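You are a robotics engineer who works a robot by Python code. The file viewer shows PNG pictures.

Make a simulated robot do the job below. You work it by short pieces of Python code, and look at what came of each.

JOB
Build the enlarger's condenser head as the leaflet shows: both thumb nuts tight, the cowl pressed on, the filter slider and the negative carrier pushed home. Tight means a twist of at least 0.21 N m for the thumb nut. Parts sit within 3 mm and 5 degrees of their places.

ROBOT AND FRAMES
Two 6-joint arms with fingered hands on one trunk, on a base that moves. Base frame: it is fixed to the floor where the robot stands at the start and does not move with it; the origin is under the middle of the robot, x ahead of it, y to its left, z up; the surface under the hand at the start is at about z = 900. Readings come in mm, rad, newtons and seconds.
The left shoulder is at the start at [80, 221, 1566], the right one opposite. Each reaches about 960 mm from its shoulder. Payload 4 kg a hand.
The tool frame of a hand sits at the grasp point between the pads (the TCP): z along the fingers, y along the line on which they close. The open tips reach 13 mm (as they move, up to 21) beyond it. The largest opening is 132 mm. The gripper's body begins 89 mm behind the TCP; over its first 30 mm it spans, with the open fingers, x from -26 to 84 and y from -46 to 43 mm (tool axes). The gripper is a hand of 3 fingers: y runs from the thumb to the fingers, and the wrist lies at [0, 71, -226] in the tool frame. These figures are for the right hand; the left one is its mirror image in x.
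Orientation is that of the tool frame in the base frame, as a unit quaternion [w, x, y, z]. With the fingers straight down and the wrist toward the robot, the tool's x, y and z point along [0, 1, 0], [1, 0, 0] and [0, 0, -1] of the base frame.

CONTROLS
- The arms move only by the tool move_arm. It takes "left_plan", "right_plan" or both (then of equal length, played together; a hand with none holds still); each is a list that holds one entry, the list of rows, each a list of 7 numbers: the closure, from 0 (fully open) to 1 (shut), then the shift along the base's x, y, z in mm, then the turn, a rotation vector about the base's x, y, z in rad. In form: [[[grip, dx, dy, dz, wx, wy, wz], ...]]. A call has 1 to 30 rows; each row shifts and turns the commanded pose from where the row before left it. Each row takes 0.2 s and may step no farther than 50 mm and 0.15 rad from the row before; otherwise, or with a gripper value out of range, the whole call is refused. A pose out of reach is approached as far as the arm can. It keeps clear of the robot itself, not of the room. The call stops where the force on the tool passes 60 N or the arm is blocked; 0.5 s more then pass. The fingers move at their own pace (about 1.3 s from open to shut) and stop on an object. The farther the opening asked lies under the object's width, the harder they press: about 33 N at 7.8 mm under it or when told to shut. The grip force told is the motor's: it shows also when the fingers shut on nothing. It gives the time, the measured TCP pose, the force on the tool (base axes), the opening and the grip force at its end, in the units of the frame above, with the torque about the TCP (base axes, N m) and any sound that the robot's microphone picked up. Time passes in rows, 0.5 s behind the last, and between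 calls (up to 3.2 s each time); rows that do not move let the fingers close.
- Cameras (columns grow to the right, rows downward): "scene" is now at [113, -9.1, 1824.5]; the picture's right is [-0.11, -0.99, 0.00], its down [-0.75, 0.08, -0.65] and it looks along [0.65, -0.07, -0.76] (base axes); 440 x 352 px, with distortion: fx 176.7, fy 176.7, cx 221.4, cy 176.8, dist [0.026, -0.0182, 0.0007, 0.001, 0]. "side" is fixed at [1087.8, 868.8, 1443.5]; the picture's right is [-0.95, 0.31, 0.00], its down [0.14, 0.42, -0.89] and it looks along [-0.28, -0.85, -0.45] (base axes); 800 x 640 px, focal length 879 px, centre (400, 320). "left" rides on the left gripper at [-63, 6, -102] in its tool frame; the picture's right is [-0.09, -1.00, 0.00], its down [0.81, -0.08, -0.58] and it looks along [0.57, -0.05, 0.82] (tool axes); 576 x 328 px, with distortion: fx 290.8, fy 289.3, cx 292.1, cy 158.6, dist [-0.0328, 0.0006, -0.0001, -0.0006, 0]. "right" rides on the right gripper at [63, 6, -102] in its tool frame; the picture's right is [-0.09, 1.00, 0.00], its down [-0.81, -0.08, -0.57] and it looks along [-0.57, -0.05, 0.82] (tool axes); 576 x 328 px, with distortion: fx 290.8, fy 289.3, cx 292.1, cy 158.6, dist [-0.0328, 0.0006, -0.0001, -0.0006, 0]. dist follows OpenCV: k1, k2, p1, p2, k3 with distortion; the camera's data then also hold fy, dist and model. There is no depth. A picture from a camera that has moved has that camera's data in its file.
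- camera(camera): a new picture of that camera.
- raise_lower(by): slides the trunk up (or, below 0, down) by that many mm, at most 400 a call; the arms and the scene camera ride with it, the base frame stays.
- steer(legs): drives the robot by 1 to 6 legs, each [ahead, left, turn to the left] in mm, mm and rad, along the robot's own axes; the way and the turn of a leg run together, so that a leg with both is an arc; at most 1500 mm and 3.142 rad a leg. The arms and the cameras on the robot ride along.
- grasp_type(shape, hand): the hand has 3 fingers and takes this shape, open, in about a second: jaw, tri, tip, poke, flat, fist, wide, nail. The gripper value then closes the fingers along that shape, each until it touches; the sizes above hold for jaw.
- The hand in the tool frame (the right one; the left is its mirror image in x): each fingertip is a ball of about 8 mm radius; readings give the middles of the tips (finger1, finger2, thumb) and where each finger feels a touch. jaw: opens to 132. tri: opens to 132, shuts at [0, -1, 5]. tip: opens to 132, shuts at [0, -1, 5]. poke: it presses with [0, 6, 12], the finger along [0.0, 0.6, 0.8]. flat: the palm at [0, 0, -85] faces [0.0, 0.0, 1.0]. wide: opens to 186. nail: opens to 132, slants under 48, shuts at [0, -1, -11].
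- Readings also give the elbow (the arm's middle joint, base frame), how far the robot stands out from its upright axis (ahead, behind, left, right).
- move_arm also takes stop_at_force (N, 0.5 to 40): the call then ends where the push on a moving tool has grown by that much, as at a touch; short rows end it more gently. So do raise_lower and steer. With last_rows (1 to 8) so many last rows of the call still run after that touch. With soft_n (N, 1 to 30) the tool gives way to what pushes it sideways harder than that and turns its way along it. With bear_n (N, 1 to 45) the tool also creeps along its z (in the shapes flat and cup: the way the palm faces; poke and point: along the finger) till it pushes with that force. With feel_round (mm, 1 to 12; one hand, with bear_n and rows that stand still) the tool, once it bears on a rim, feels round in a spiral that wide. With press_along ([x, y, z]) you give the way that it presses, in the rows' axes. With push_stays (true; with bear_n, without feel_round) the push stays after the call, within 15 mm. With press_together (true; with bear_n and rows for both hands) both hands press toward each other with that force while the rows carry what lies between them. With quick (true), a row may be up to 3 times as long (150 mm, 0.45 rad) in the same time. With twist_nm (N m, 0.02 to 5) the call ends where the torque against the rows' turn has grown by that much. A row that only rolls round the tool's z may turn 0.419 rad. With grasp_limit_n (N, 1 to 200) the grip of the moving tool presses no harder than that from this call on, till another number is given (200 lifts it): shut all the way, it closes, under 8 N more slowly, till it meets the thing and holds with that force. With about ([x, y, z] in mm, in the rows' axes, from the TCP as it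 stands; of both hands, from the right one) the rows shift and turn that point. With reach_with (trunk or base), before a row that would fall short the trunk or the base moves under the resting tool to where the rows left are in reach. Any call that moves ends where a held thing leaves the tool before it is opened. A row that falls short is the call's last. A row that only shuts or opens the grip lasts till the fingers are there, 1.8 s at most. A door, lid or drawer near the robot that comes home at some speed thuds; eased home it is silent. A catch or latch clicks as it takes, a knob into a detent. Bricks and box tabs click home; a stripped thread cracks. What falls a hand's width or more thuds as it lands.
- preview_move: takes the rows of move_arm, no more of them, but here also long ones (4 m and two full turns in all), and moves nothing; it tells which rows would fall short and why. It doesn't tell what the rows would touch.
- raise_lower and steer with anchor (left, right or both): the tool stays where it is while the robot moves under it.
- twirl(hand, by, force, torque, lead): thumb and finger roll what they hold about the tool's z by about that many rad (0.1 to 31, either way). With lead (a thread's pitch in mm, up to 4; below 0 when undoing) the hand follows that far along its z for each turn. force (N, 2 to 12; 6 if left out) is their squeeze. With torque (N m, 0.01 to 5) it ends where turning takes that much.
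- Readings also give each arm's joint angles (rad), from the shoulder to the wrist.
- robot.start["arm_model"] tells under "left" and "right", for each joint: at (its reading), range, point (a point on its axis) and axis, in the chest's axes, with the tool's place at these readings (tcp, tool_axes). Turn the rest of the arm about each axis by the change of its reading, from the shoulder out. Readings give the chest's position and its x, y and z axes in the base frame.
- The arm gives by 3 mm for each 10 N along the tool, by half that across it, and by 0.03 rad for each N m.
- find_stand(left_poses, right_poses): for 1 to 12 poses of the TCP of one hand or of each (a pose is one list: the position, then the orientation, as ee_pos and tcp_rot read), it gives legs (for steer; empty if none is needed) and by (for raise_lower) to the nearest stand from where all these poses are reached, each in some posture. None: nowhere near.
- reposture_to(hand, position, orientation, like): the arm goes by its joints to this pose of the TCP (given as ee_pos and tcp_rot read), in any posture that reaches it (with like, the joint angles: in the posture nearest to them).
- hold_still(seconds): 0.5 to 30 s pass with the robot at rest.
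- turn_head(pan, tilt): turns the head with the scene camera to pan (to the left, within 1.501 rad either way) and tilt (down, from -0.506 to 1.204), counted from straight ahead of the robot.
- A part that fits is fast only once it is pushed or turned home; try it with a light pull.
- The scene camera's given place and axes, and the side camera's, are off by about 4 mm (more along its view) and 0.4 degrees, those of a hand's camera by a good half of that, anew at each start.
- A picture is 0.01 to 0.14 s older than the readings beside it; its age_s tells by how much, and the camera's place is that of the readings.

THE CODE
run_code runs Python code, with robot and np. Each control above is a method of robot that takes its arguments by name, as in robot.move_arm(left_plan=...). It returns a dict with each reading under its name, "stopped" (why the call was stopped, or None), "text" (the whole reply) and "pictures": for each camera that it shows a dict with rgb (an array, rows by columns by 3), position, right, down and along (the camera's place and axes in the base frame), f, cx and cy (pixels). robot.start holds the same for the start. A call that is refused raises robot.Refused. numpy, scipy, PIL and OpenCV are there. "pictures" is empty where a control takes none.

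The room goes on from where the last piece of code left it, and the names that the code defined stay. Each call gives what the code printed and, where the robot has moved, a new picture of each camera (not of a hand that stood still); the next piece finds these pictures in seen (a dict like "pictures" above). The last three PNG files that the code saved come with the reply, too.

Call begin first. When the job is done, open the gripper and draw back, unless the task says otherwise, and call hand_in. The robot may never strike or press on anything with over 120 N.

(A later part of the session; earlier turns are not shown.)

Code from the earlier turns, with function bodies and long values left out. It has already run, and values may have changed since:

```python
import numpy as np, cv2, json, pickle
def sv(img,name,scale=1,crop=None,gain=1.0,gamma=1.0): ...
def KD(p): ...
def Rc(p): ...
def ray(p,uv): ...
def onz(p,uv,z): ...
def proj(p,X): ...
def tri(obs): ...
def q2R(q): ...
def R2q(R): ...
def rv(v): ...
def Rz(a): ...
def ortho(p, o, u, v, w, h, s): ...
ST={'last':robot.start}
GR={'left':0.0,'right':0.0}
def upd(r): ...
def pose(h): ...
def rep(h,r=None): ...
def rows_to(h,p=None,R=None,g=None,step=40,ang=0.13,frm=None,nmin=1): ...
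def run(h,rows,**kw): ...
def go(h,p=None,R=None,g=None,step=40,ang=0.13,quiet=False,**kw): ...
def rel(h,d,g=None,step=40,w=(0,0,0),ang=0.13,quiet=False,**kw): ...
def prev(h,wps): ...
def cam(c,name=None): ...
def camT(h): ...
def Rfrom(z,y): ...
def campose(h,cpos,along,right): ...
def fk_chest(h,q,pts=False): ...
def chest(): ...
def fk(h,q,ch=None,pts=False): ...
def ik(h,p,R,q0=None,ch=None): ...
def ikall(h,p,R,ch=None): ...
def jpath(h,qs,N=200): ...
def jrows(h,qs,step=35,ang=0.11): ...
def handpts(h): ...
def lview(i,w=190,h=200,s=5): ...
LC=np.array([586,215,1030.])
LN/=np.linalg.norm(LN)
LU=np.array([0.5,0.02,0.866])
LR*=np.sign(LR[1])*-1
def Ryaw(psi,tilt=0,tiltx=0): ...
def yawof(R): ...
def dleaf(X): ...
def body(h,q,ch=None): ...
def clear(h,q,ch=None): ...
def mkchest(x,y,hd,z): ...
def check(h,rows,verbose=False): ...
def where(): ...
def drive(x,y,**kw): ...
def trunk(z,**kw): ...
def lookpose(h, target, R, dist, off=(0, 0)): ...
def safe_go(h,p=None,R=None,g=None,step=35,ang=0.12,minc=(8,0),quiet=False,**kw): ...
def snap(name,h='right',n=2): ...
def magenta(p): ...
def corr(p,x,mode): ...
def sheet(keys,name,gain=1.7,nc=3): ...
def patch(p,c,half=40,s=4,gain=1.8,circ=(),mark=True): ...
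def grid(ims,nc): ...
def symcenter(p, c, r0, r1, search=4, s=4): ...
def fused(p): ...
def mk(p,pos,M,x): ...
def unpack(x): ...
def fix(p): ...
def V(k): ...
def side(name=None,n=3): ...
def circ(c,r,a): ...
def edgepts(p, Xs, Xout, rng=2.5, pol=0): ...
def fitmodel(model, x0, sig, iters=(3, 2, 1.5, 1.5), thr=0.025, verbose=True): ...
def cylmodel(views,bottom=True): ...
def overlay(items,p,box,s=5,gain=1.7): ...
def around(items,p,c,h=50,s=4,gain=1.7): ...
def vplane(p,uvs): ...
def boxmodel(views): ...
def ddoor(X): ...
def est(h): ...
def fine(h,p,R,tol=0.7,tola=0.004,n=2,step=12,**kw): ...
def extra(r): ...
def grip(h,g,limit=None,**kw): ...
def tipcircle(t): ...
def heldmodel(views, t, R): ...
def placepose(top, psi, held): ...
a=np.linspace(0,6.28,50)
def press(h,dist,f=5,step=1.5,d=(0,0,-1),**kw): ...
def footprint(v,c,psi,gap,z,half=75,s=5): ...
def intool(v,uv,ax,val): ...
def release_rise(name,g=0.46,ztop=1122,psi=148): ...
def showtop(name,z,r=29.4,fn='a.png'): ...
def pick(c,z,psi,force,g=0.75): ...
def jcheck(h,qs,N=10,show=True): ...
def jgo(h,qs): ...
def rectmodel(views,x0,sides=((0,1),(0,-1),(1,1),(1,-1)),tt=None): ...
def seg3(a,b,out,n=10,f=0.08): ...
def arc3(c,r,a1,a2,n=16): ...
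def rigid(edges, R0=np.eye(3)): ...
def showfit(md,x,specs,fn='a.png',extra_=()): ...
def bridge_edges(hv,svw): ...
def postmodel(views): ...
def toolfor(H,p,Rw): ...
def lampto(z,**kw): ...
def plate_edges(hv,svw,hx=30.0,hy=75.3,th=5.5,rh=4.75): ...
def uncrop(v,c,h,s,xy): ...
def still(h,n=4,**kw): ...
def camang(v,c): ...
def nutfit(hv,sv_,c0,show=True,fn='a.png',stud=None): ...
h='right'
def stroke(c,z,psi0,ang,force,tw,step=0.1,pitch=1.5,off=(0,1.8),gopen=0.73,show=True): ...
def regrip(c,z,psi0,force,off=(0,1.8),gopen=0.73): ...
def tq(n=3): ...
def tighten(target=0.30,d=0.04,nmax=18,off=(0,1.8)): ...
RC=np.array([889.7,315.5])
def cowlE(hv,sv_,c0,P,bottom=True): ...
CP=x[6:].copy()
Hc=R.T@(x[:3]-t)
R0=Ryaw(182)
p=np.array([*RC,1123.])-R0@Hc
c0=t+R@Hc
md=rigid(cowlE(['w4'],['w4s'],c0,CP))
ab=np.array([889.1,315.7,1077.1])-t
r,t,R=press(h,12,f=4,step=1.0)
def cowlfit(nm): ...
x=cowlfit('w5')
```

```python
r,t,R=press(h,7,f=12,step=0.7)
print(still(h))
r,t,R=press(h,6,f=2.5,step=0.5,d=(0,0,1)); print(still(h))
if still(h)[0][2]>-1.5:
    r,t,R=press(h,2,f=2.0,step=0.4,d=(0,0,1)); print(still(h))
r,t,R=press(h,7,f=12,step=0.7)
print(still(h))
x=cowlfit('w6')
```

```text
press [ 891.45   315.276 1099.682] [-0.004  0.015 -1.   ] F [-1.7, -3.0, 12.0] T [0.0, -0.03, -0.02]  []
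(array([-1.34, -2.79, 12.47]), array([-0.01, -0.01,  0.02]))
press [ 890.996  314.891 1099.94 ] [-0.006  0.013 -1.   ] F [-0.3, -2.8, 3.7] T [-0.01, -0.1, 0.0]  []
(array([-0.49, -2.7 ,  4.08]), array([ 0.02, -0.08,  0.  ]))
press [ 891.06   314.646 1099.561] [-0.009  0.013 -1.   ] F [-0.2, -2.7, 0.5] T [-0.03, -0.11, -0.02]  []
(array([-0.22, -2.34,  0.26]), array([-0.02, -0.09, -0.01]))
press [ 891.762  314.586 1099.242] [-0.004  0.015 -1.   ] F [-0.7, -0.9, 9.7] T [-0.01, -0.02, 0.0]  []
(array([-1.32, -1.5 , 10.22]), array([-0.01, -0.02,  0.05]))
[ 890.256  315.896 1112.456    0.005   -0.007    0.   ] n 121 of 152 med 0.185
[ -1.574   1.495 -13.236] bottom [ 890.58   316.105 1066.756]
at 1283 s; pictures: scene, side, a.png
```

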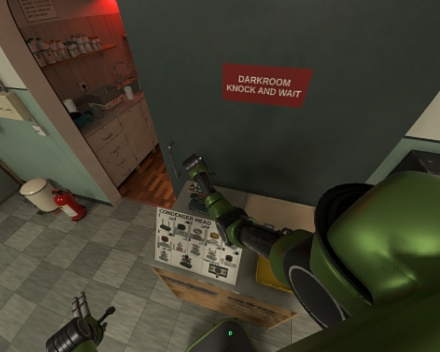

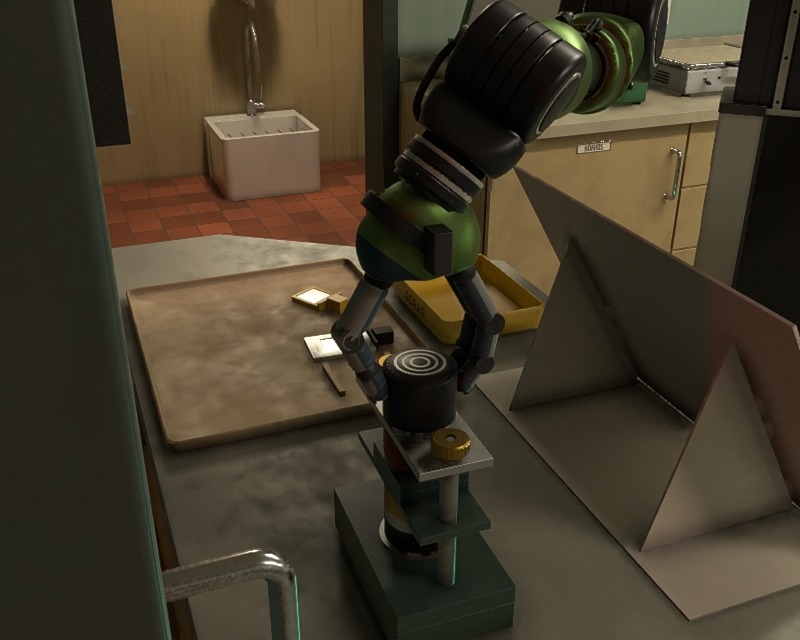

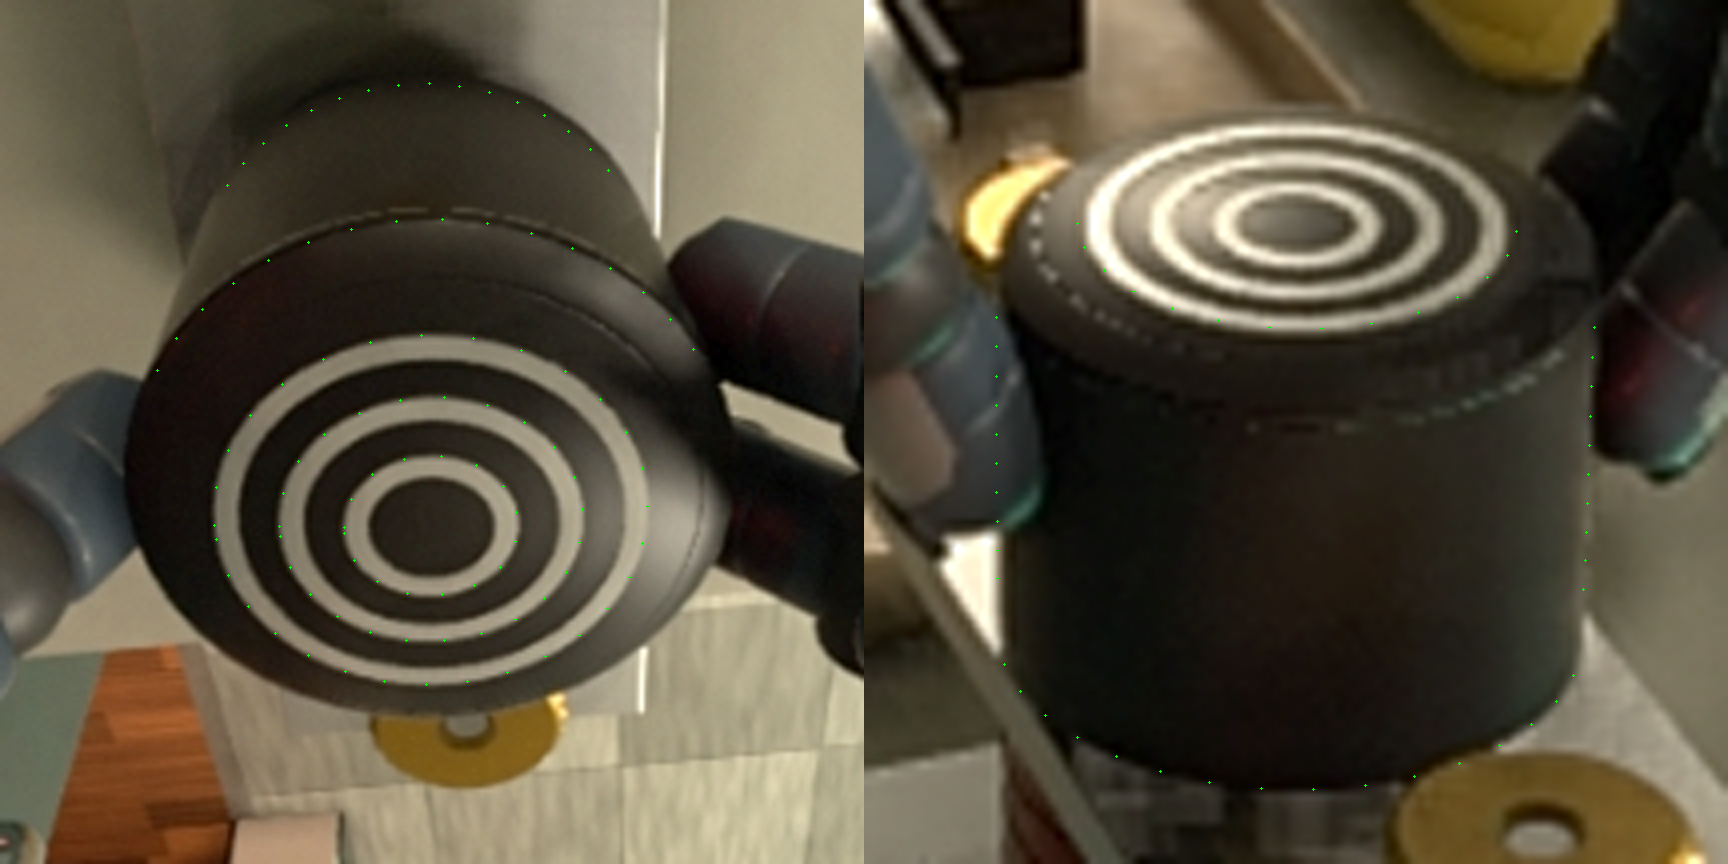

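```python
run(h,[[1.0,0,0,1.0,0,0,0]]*6); print(still(h),est(h)[0])
for i in range(5):
    r=run(h,[[1.0,0,0,0.8,0,0,0]]); F,T=still(h); print(F,est(h)[0],[l for l in extra(r) if 'hear' in l])
    if F[2]<-2.8: break
r=run(h,[[1.0,0,0,-1.0,0,0,0]]*9); print(still(h),est(h)[0],[l for l in extra(r) if 'hear' in l])
r=run(h,[[1.0,0,0,1.0,0,0,0]]*4); print(still(h))
r=run(h,[[float(g),0,0,0,0,0,0] for g in (0.6,0.55,0.5,0.45,0.40,0.40)]); GR[h]=0.40
t,R=est(h)
safe_go(h,t+[0,0,55],R,step=10)
snap('w7',n=3); side('w7s',3)
c0=np.array([*RC,1112.1])
md=rigid(cowlE(['w7'],['w7s'],c0,CP))
x=fitmodel(md,list(c0)+[0,0,0],np.array([3,3,3,.05,.05,.001]),iters=(3,2.5,1.5,1.2),thr=0.008)
showfit(md,x,[('w7',c0-[0,0,15],108,4,2.2),('w7s',c0-[0,0,25],54,8,1.6)],'a.png')
```

```text
(array([ 1.71, -1.59,  2.25]), array([-0.02, -0.09,  0.01])) [ 891.318  314.62  1099.434]
[ 1.01 -1.89  0.62] [ 891.573  314.191 1099.663] []
[ 1.15  1.95 -2.48] [ 891.587  313.96  1099.876] []
[-0.18  1.58 -4.34] [ 891.876  314.253 1100.115] []
(array([-1.12, -0.61,  9.82]), array([-0.02,  0.04, -0.02])) [ 892.016  315.167 1099.145] []
(array([0.42, 0.08, 4.1 ]), array([0.  , 0.  , 0.01]))
right t 1299.3 pos [ 892.6  314.2 1152.3] z [-0.012  0.014 -1.   ] y [-0.999 -0.041  0.011] F [-1.1, 0.5, 0.2] T [-0.03, 0.0, 0.0] gap 80.0 gf 0.0 stop None {}
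[ 890.032  315.602 1112.07     0.002   -0.008   -0.   ] n 130 of 152 med 0.1
at 1299 s; pictures: scene, right, side, a.png
```

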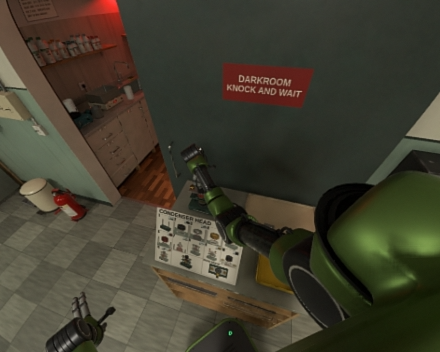

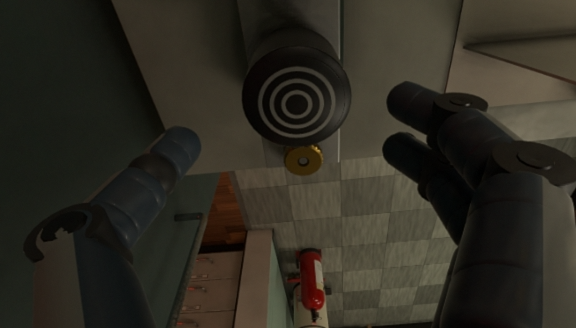

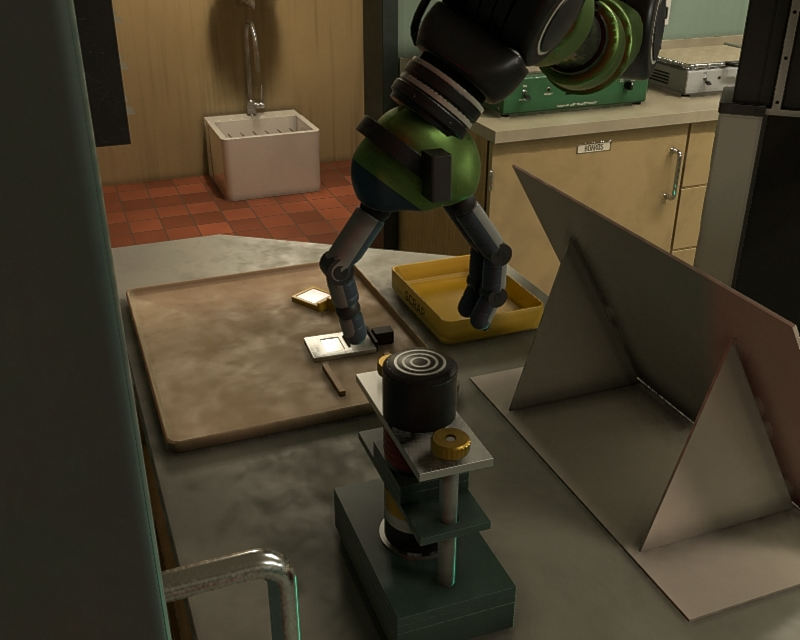

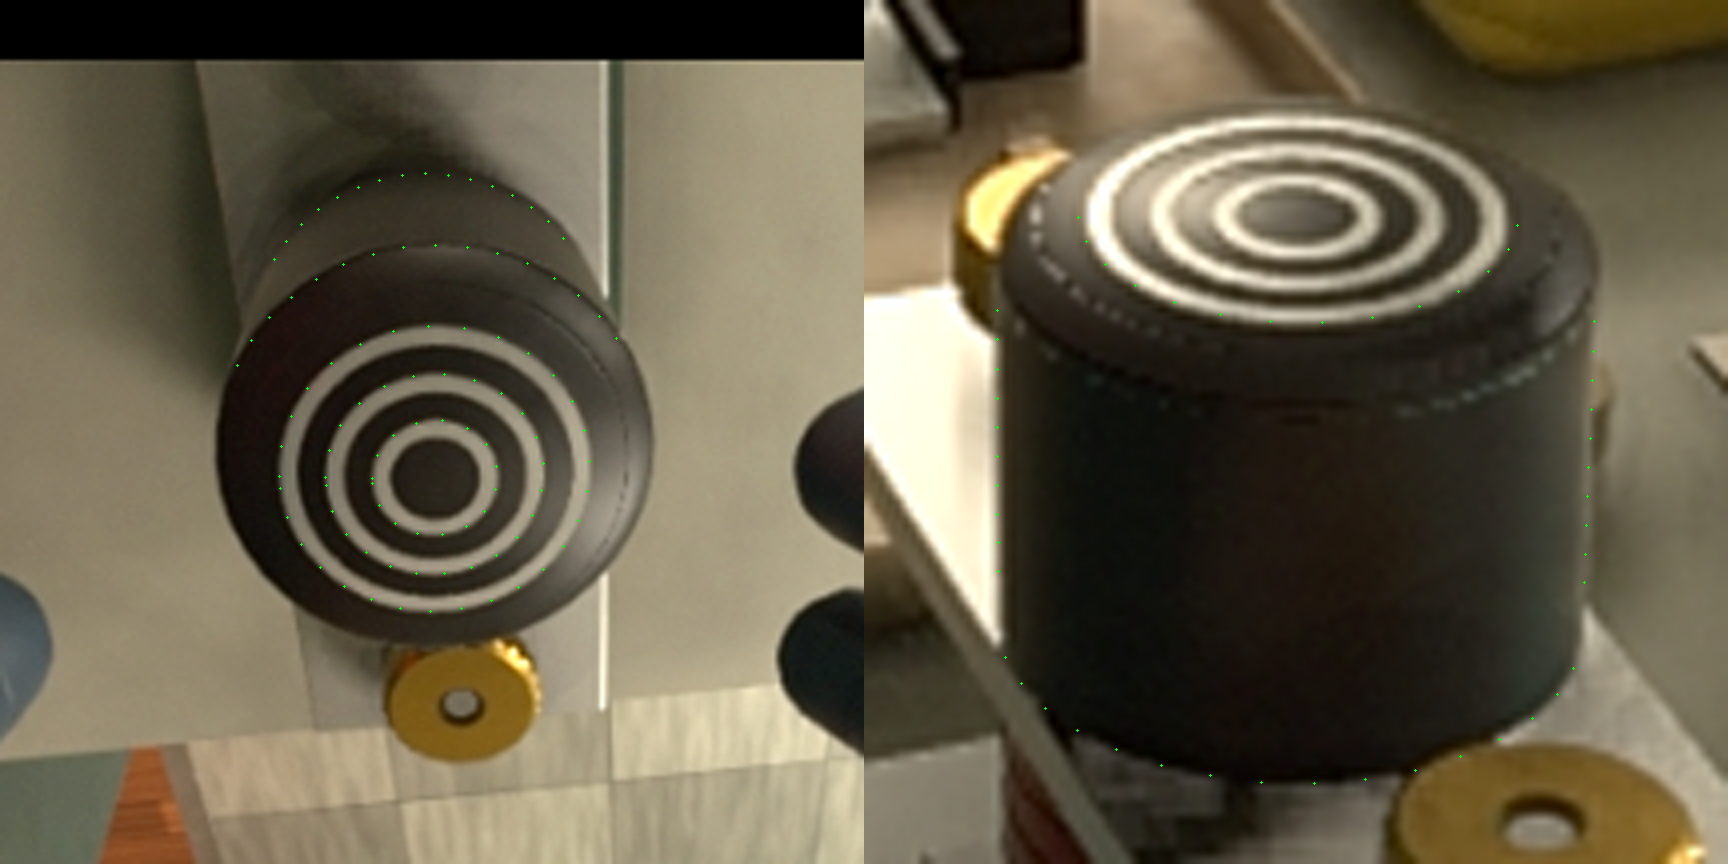

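```python
sheet(['leaf0','leaf1','leaf2','leaf3','leaf4','leaf5'],'a.png',gain=1.3,nc=3)
sheet(['b0','b1','b2','b3','d6','p0','c0','c1','c2'],'b.png',gain=1.7,nc=3)
```

```text
at 1299 s; pictures: a.png, b.png
```

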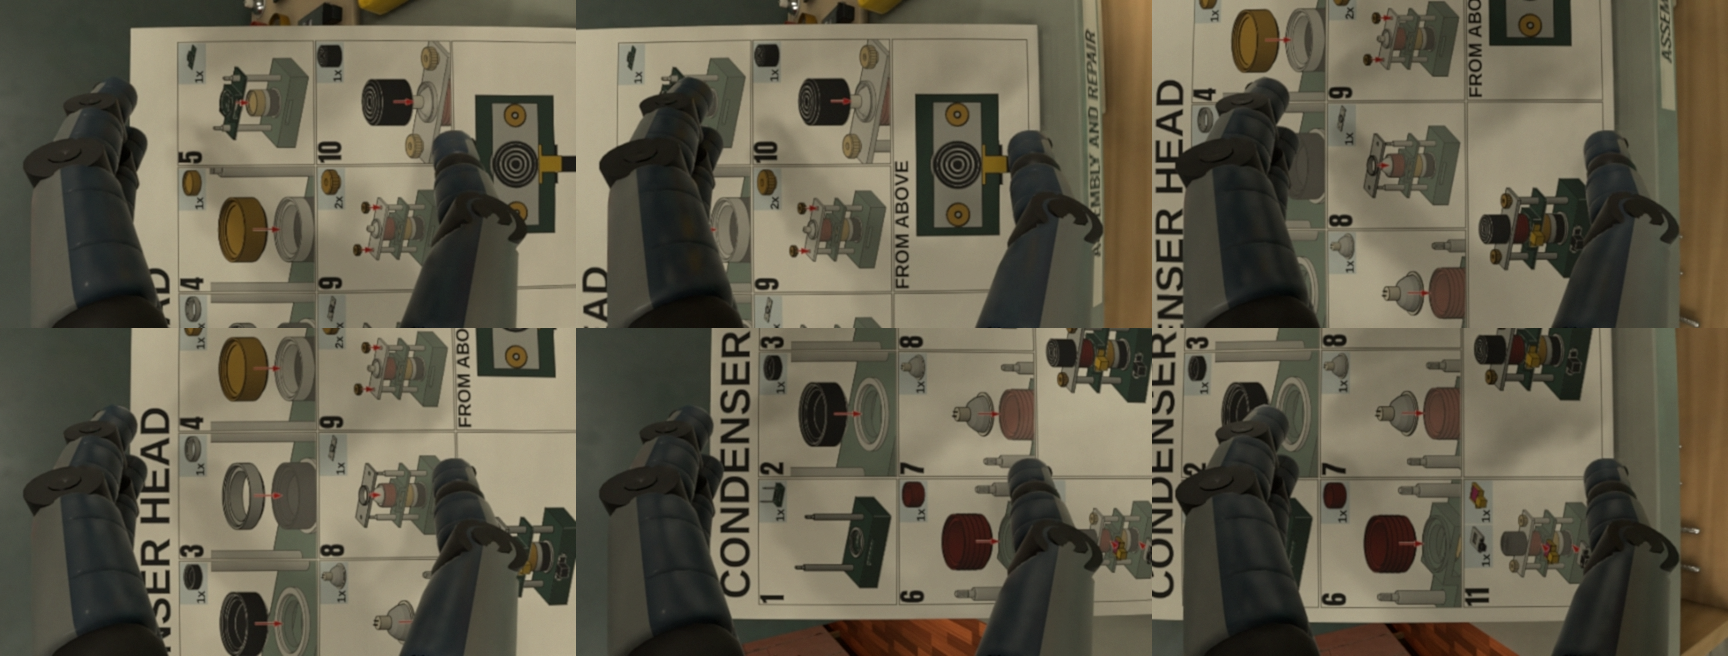

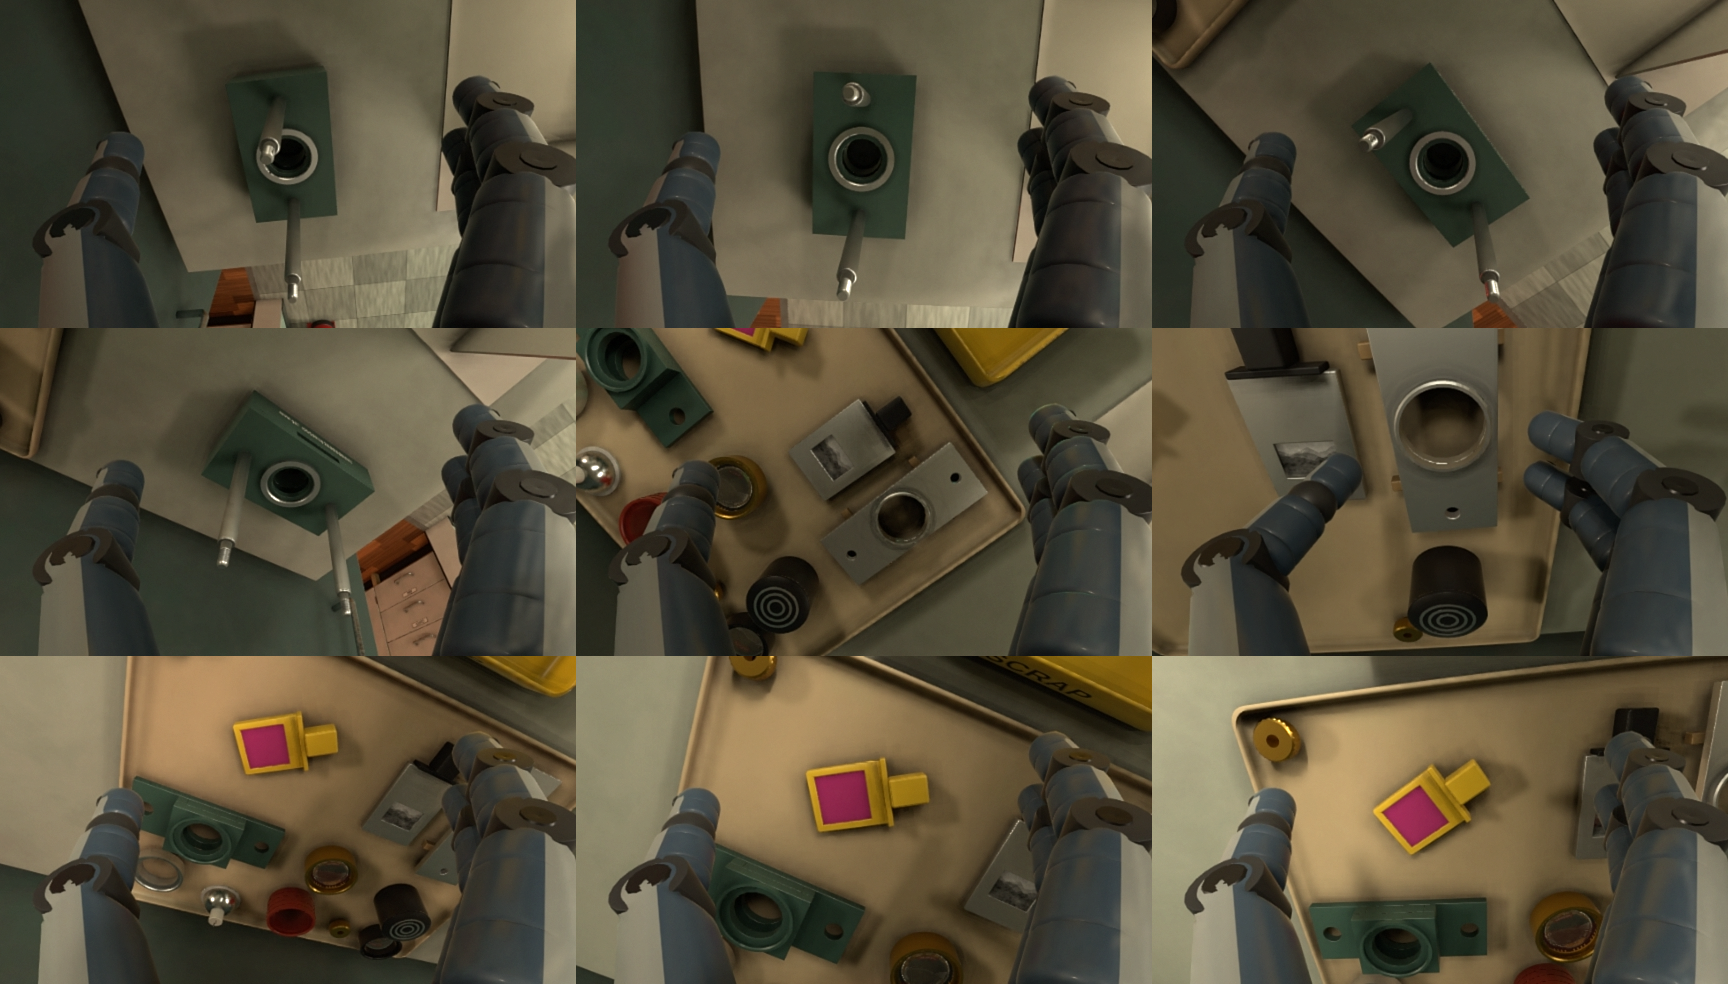

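```python
import dis
print(type(ST), list(ST.keys()) if isinstance(ST,dict) else '')
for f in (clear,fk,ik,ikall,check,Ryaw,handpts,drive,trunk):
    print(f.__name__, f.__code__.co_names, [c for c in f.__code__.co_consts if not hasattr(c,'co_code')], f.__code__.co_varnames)
import linecache
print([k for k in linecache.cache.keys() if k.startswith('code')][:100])
```

```text
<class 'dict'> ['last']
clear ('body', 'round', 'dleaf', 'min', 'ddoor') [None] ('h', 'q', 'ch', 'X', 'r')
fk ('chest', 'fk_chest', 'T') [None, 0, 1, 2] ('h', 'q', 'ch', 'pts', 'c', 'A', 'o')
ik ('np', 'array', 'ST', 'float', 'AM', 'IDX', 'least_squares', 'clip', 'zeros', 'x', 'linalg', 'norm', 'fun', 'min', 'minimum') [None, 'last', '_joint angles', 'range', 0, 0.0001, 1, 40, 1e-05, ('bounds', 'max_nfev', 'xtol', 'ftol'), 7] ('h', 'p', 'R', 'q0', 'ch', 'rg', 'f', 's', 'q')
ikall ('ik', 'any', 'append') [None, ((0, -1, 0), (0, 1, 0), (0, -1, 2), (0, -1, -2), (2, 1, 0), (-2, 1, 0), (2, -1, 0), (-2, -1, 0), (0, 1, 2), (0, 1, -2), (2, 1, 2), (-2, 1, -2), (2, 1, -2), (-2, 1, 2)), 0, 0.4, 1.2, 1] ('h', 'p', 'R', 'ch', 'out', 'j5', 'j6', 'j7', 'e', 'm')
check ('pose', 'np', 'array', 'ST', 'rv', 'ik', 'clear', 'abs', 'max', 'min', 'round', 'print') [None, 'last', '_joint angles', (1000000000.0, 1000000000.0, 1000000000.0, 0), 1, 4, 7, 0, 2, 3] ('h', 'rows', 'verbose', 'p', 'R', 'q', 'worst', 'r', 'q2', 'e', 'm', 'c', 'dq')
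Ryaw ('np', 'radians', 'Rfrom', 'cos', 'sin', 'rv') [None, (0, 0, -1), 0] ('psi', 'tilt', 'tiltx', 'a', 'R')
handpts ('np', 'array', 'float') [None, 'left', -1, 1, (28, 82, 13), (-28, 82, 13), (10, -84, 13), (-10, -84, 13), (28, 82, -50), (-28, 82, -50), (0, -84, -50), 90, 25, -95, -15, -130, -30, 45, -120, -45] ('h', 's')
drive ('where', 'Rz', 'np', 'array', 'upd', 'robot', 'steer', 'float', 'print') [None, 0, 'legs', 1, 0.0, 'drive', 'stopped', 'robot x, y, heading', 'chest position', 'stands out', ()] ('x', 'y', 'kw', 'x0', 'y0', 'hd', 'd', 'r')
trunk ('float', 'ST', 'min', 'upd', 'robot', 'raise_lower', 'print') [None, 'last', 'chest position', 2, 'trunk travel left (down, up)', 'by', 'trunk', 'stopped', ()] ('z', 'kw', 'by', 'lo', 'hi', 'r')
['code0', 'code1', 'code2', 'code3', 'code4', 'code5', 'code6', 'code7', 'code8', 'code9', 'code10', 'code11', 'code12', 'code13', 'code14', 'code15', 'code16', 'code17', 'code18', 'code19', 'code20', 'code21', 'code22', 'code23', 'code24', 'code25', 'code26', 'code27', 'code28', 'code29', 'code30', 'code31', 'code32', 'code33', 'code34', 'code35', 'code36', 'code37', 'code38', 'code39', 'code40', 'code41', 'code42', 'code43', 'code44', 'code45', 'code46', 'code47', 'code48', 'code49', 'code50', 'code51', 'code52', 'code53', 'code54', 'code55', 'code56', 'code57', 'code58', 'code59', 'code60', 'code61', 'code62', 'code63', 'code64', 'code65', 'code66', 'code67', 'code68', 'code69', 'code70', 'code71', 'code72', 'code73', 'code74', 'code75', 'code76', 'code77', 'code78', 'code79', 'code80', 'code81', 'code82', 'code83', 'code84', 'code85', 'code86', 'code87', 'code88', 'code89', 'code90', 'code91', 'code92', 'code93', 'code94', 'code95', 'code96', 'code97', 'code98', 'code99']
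at 1299 s; pictures: none, as the robot has not moved
```

```python
import re
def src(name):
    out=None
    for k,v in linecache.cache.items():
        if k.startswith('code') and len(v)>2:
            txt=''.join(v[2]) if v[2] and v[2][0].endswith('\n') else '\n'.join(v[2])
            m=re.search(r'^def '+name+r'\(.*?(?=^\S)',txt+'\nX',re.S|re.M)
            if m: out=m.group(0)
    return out
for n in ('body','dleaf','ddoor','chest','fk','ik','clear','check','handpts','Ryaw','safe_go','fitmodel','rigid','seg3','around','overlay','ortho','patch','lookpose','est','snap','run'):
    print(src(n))
```

```text
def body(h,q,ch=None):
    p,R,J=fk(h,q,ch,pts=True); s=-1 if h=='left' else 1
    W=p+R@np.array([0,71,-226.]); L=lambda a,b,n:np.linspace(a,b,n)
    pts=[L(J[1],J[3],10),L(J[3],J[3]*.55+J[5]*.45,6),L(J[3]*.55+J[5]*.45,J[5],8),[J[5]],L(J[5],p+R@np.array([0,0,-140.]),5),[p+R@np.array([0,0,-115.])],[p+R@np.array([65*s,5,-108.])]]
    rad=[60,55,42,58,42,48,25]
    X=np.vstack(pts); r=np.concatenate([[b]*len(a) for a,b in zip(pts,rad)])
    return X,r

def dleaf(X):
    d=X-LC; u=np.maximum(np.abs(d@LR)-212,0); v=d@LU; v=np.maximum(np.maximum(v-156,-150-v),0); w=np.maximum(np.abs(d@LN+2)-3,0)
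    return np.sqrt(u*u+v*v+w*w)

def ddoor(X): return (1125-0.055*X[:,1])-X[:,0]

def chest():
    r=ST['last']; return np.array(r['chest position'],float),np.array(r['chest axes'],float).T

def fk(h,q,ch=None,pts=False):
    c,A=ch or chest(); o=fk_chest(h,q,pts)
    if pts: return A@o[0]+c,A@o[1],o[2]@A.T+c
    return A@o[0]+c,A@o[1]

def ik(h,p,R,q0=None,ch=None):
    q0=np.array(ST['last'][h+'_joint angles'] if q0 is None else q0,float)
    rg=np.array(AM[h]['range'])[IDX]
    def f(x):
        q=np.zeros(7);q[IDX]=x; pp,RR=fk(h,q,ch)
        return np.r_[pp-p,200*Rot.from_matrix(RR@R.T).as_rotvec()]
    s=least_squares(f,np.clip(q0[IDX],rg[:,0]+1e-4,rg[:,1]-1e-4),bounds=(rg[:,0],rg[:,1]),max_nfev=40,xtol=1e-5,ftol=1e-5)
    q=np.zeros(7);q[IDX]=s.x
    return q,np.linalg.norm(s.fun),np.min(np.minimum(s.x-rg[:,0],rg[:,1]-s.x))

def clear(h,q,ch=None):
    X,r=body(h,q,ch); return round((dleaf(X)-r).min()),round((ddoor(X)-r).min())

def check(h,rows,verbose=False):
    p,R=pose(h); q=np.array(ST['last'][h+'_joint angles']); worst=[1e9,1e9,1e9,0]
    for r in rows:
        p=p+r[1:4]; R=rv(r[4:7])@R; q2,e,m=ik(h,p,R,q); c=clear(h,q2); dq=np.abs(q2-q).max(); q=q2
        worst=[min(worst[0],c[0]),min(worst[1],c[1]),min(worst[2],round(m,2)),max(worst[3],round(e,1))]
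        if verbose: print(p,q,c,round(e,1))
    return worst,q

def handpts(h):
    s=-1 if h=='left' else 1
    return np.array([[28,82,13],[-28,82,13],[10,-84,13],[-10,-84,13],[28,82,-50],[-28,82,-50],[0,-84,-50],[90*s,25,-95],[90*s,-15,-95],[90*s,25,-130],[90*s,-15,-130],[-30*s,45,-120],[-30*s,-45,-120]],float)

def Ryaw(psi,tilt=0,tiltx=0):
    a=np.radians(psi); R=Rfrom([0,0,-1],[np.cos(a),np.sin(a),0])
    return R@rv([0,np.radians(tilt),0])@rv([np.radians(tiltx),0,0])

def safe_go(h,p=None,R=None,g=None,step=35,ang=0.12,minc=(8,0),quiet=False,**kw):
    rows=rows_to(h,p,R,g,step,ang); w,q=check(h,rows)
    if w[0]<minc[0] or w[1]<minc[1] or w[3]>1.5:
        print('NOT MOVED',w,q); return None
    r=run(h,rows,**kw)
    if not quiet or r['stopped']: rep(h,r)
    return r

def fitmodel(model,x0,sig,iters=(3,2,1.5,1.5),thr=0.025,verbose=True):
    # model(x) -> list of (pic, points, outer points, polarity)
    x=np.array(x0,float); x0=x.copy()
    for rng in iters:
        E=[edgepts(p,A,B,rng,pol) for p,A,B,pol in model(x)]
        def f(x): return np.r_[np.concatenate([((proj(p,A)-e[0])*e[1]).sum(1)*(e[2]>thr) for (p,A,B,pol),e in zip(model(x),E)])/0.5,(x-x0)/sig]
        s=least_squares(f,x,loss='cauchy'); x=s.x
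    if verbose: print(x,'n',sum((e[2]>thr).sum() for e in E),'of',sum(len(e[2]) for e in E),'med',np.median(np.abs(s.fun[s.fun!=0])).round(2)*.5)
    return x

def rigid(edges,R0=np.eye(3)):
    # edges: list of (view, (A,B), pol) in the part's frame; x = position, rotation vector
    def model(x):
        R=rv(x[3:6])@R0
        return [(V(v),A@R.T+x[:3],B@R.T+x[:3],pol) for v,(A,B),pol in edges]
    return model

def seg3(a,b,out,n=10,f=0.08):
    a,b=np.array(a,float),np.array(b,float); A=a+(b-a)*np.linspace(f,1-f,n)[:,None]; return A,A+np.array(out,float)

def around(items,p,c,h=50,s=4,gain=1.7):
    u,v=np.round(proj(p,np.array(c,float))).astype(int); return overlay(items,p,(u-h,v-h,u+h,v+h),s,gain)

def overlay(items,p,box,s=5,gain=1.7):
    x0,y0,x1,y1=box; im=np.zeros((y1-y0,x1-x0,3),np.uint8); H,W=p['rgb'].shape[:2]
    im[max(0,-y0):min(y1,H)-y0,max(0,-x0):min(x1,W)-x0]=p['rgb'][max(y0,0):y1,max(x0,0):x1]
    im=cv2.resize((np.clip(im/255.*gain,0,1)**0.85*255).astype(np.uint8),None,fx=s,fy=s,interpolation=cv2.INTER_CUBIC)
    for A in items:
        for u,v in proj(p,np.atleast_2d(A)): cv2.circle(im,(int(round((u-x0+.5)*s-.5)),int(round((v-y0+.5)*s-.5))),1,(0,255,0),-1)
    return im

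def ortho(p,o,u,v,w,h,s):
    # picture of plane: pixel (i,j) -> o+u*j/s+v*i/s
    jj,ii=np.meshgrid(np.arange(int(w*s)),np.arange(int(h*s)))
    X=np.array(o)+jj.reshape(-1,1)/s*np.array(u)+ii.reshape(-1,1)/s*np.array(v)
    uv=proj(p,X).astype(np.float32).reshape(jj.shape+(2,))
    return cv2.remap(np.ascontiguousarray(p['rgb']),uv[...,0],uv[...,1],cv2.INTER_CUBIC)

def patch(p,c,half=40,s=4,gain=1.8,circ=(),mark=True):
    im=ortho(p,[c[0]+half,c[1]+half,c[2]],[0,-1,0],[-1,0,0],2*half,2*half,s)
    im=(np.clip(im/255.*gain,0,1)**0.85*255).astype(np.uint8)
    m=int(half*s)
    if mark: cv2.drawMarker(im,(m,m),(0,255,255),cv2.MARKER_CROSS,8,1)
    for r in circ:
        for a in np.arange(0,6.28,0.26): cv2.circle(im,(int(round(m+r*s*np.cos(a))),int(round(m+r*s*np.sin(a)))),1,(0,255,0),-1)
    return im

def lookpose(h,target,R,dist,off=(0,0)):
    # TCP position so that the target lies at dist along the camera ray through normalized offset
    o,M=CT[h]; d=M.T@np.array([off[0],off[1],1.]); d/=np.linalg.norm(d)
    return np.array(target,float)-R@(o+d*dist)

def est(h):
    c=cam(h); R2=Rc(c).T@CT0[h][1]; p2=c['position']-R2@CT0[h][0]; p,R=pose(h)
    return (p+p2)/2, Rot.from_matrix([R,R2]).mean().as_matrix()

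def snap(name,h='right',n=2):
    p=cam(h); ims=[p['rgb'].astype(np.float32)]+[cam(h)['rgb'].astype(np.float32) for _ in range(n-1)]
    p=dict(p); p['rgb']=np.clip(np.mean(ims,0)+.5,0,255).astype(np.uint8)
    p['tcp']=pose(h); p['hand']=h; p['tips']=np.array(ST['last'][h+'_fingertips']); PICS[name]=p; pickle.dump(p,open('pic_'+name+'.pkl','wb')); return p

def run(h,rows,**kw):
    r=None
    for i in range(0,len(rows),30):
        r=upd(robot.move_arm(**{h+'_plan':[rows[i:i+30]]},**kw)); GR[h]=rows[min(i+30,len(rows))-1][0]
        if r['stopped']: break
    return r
at 1299 s; pictures: none, as the robot has not moved
```

```python
v=V('w7s')
def ony(v,uv,y):
    a0=onz(v,uv,900.); c=np.array(v['position']); return c+(a0-c)*(y-c[1])/(a0[1]-c[1])
G=[]
for ap,bk,fr in [((735,343),(641,547),(790,510)),((570,238),(511,409),(637,380))]:
    B=onz(v,bk,903.); F_=onz(v,fr,903.); 
    a0=onz(v,ap,900.); c=np.array(v['position']); n=np.cross(F_-B,[0,0,1]); A_=c+(a0-c)*((B-c)@n)/((a0-c)@n)
    print(B.round(),F_.round(),A_.round()); G.append((B,F_,A_))
print('foot',onz(v,(471,378),902).round(),onz(v,(690,618),902).round())
print(LC,LR,LU,LN)
for s in (-1,1): print(LC+s*212*LR+156*LU)
print(ST['last']['chest position'],ST['last']['chest axes'])
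t,R,J=fk(h,np.array(ST['last']['right_joint angles']),pts=True); print(J)
```

```text
[688. 349. 903.] [524. 347. 903.] [ 627.  348. 1101.]
[702. 100. 903.] [530.  87. 903.] [ 644.   95. 1102.]
foot [718.  19. 902.] [696. 435. 902.]
[ 586.  215. 1030.] [ 0.045 -0.999 -0.003] [0.5   0.02  0.866] [-0.865 -0.04   0.5  ]
[ 654.544  429.946 1165.664]
[ 673.456    6.294 1164.528]
[204.8, -60.7, 1588.5] [[0.633, 0.7741, -0.0023], [-0.7741, 0.633, 0.0001], [0.0015, 0.0017, 1.0]]
[[ 423.359 -141.592 1692.304]
 [ 423.336 -141.621 1588.704]
 [ 469.313  -90.046 1499.911]
 [ 596.43    52.743 1316.117]
 [ 673.457  139.196 1312.223]
 [ 821.125  305.197 1381.092]
 [ 865.659  307.766 1327.133]]
at 1299 s; pictures: none, as the robot has not moved
```

```python
def CH(x,y,hd,z=1588.): return np.array([x,y,z]),Rz(hd)
print(Ryaw(92,10)[:,2])
ux=np.array([np.cos(0.0375),np.sin(0.0375),0]); uy=np.array([-ux[1],ux[0],0]); AX=np.array([889.8,315.4,0])
res=[]
for hh,ps in (('right',92.15),('left',-87.85)):
  for tilt in (0,12):
    R0=Ryaw(ps,tilt if hh=='right' else -tilt)
    if R0[0,2]>0: R0=Ryaw(ps,-tilt if hh=='right' else tilt)
    best=[]
    for hd in ((0.5,0.9,1.2,1.57) if hh=='right' else (-1.57,-1.2,-0.9,-0.4)):
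      for y in (np.arange(-200,500,70) if hh=='right' else np.arange(100,800,70)):
        ch=CH(200,y,hd); q=None; w=[]
        for d in (-152,-110,-64):
            p=AX+d*ux+[0,0,938]
            q0=np.array([0.2,0.6,0,1.0,-0.7,-1.6,-1.2]) if hh=='right' else np.array([-0.2,0.6,0,1.0,0.7,-1.6,1.2])
            q,e,m=ik(hh,p,R0,q0 if q is None else q,ch)
            if e>1: w=None; break
            w.append((clear(hh,q,ch)[0],m))
        if w: best.append((min(a_[0] for a_ in w),hd,y,[a_[0] for a_ in w],round(min(a_[1] for a_ in w),2),q.round(2)))
    best.sort(key=lambda b:-b[0]); print(hh,tilt)
    for b in best[:4]: print('  ',b)
```

```text
[-0.174 -0.006 -0.985]
right 0
   (-17, 0.9, np.int64(80), [-17, -1, 24], np.float64(0.05), array([ 0.14,  0.58,  0.  ,  0.71, -0.52, -1.76, -0.83]))
   (-17, 1.2, np.int64(10), [-17, -4, 19], np.float64(0.03), array([ 0.42,  0.54,  0.  ,  0.78, -0.51, -1.8 , -0.83]))
   (-19, 1.57, np.int64(-60), [-19, -4, 17], np.float64(0.05), array([ 0.83,  0.53,  0.  ,  0.79, -0.53, -1.79, -0.86]))
   (-20, 0.5, np.int64(220), [-20, -3, 17], np.float64(0.12), array([-0.12,  0.57,  0.  ,  0.72, -0.57, -1.7 , -0.95]))
right 12
   (-13, 0.9, np.int64(150), [-13, -4, 33], np.float64(0.0), array([ 0.29,  0.55,  0.  ,  0.73, -0.49, -1.83, -1.07]))
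   (-14, 1.57, np.int64(10), [-14, -7, 26], np.float64(0.0), array([ 0.98,  0.52,  0.  ,  0.8 , -0.51, -1.84, -1.1 ]))
   (-15, 0.5, np.int64(290), [-15, -5, 36], np.float64(0.08), array([ 0.03,  0.61,  0.  ,  0.64, -0.55, -1.73, -1.17]))
   (-20, 0.9, np.int64(220), [-20, -19, 7], np.float64(0.02), array([ 0.41,  0.4 ,  0.  ,  0.98, -0.56, -1.86, -1.22]))
left 0
   (-4, -1.2, np.int64(660), [-4, 15, 65], np.float64(0.06), array([ 0.38,  0.79,  0.  ,  0.3 , -0.43, -1.66, -0.62]))
   (-7, -1.57, np.int64(730), [-7, 12, 56], np.float64(0.06), array([ 0.78,  0.75,  0.  ,  0.39, -0.45, -1.68, -0.67]))
   (-17, -1.2, np.int64(590), [-17, -9, 14], np.float64(0.0), array([ 0.47,  0.48,  0.  ,  0.88, -0.5 , -1.85, -0.82]))
   (-17, -0.9, np.int64(520), [-17, -7, 18], np.float64(0.02), array([ 0.18,  0.51,  0.  ,  0.82, -0.51, -1.82, -0.82]))
left 12
   (-10, -0.4, np.int64(310), [-10, 2, 54], np.float64(0.08), array([-0.03,  0.71,  0.  ,  0.46, -0.53, -1.67, -1.09]))
   (-19, -0.4, np.int64(240), [-19, -10, 24], np.float64(0.11), array([ 0.08,  0.55,  0.  ,  0.75, -0.59, -1.73, -1.26]))
   (-20, -0.9, np.int64(380), [-20, -20, 4], np.float64(0.0), array([ 0.46,  0.37,  0.  ,  1.03, -0.55, -1.88, -1.21]))
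   (-22, -1.57, np.int64(520), [-21, -22, 1], np.float64(0.01), array([ 1.16,  0.35,  0.  ,  1.07, -0.57, -1.88, -1.24]))
at 1299 s; pictures: none, as the robot has not moved
```

```python
def dgus(X):
    out=np.full(len(X),1e9)
    for B,F_,A_ in G:
        s=np.linspace(0,1,25); P=np.array([B+(F_-B)*i+(A_-B)*j for i in s[::3] for j in s if i+j<=1.001])
        out=np.minimum(out,np.sqrt(((X[:,None]-P[None])**2).sum(2)).min(1)-3)
    return out
def dbox(X,lo,hi):
    d=X-AX; L=np.c_[d@ux,d@uy,X[:,2]]
    return np.linalg.norm(np.maximum(np.maximum(np.array(lo)-L,L-np.array(hi)),0),axis=1)
def dstack(X): return np.minimum.reduce([dbox(X,(-50,-85,900),(50,85,945)),dbox(X,(-29,-75,945),(29,75,1082)),dbox(X,(-29,-29,945),(29,29,1113))])
def fingerpts(p,R,gap):
    y=gap/2+8; P=[];r=[]
    for xx,s in ((12,1),(-12,1),(0,-1)):
        for (yy,zz,rr) in ((y,4.5,9),(y+10,-15,11),(y+20,-38,13),(max(y+5,30),-65,13),(25,-90,14)):
            P.append([xx,s*yy,zz]); r.append(rr)
    return np.array(P)@R.T+p,np.array(r)
def clear2(h,q,ch=None,gap=40):
    X,r=body(h,q,ch); p,R=fk(h,q,ch); Xf,rf=fingerpts(p,R,gap); Xa=np.vstack([X,Xf]); ra=np.r_[r,rf]
    return dict(leaf=round((dleaf(Xa)-ra).min()),gus=round((dgus(Xa)-ra).min()),stack=round((dstack(Xa)-ra).min()),door=round((ddoor(Xa)-ra).min()))
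for p,ps,ti in [((800,300,1075),120,0),((800,290,1060),135,-10),((815,300,1070),100,-15),((810,270,1040),135,0),((800,230,1040),135,-15)]:
    R0=Ryaw(ps,ti); q,e,m=ik(h,np.array(p,float),R0); print(p,ps,ti,round(e,1),round(m,2),clear2(h,q,gap=80))
v=V('b3'); o=AX-50*ux+85*uy+[0,0,950]
im=ortho(v,o,-uy,[0,0,-1],170,55,8); sv(im,'a.png',gain=2.5)
```

```text
(800, 300, 1075) 120 0 0.0 0.11 {'leaf': 53, 'gus': 111, 'stack': 24, 'door': 261}
(800, 290, 1060) 135 -10 0.0 0.32 {'leaf': 46, 'gus': 92, 'stack': 13, 'door': 256}
(815, 300, 1070) 100 -15 0.0 0.05 {'leaf': 35, 'gus': 100, 'stack': 30, 'door': 275}
(810, 270, 1040) 135 0 0.0 0.3 {'leaf': 59, 'gus': 105, 'stack': 5, 'door': 242}
(800, 230, 1040) 135 -15 0.0 0.41 {'leaf': 45, 'gus': 90, 'stack': 42, 'door': 261}
at 1299 s; pictures: a.png
```

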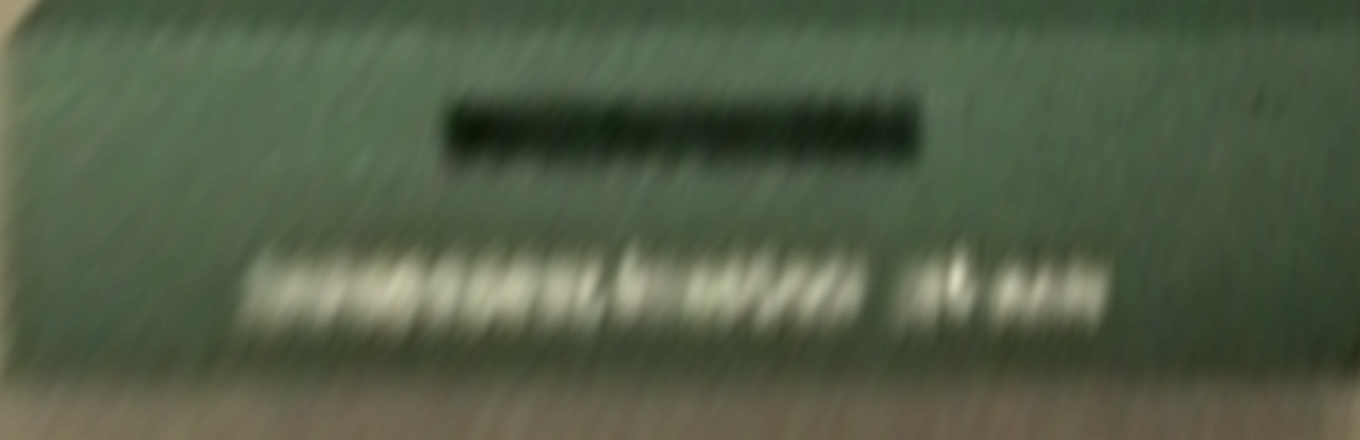

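```python
def check2(h,rows,gap=None):
    p,R=pose(h); q=np.array(ST['last'][h+'_joint angles']); W={}; mm=9; ee=0
    for r in rows:
        p=p+r[1:4]; R=rv(r[4:7])@R; q,e,m=ik(h,p,R,q); c=clear2(h,q,gap=gap if gap is not None else 132*(1-r[0]))
        for k in c: W[k]=min(W.get(k,1e9),c[k])
        mm=min(mm,m); ee=max(ee,e)
    W['jm']=round(mm,2); W['err']=round(ee,1); return W
def go2(p=None,R=None,g=None,step=30,ang=0.12,mins=8,gap=None,**kw):
    rows=rows_to(h,p,R,g,step,ang); W=check2(h,rows,gap)
    if W['leaf']<10 or W['gus']<8 or W['stack']<mins or W['door']<10 or W['err']>1.5: print('NOT MOVED',W); return None
    r=run(h,rows,**kw); print(W); rep(h,r); return r
go2([880,310,1175],Ryaw(170))
go2([800,295,1150],Ryaw(125))
go2([798,305,1075],Ryaw(112,-8),step=20)
snap('s0',n=4)
go2([790,265,1045],Ryaw(125,-12),step=15)
snap('s1',n=4)
sheet(['s0','s1'],'a.png',gain=2.2,nc=2)
```

```text
{'leaf': 112, 'gus': 164, 'stack': 39, 'door': 141, 'jm': np.float64(0.49), 'err': np.float64(0.0)}
right t 1300.1 pos [ 880.3  308.8 1173.6] z [ 0.007  0.001 -1.   ] y [-0.984  0.176 -0.007] F [-0.2, -1.3, 0.4] T [0.0, -0.02, 0.01] gap 80.0 gf 0.1 stop None {}
NOT MOVED {'leaf': 80, 'gus': 132, 'stack': 35, 'door': 163, 'jm': np.float64(0.0), 'err': np.float64(3.5)}
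NOT MOVED {'leaf': 33, 'gus': 110, 'stack': 2, 'door': 161, 'jm': np.float64(0.08), 'err': np.float64(0.0)}
NOT MOVED {'leaf': 30, 'gus': 89, 'stack': -2, 'door': 159, 'jm': np.float64(0.25), 'err': np.float64(0.0)}
at 1300 s; pictures: scene, right, side, a.png
```

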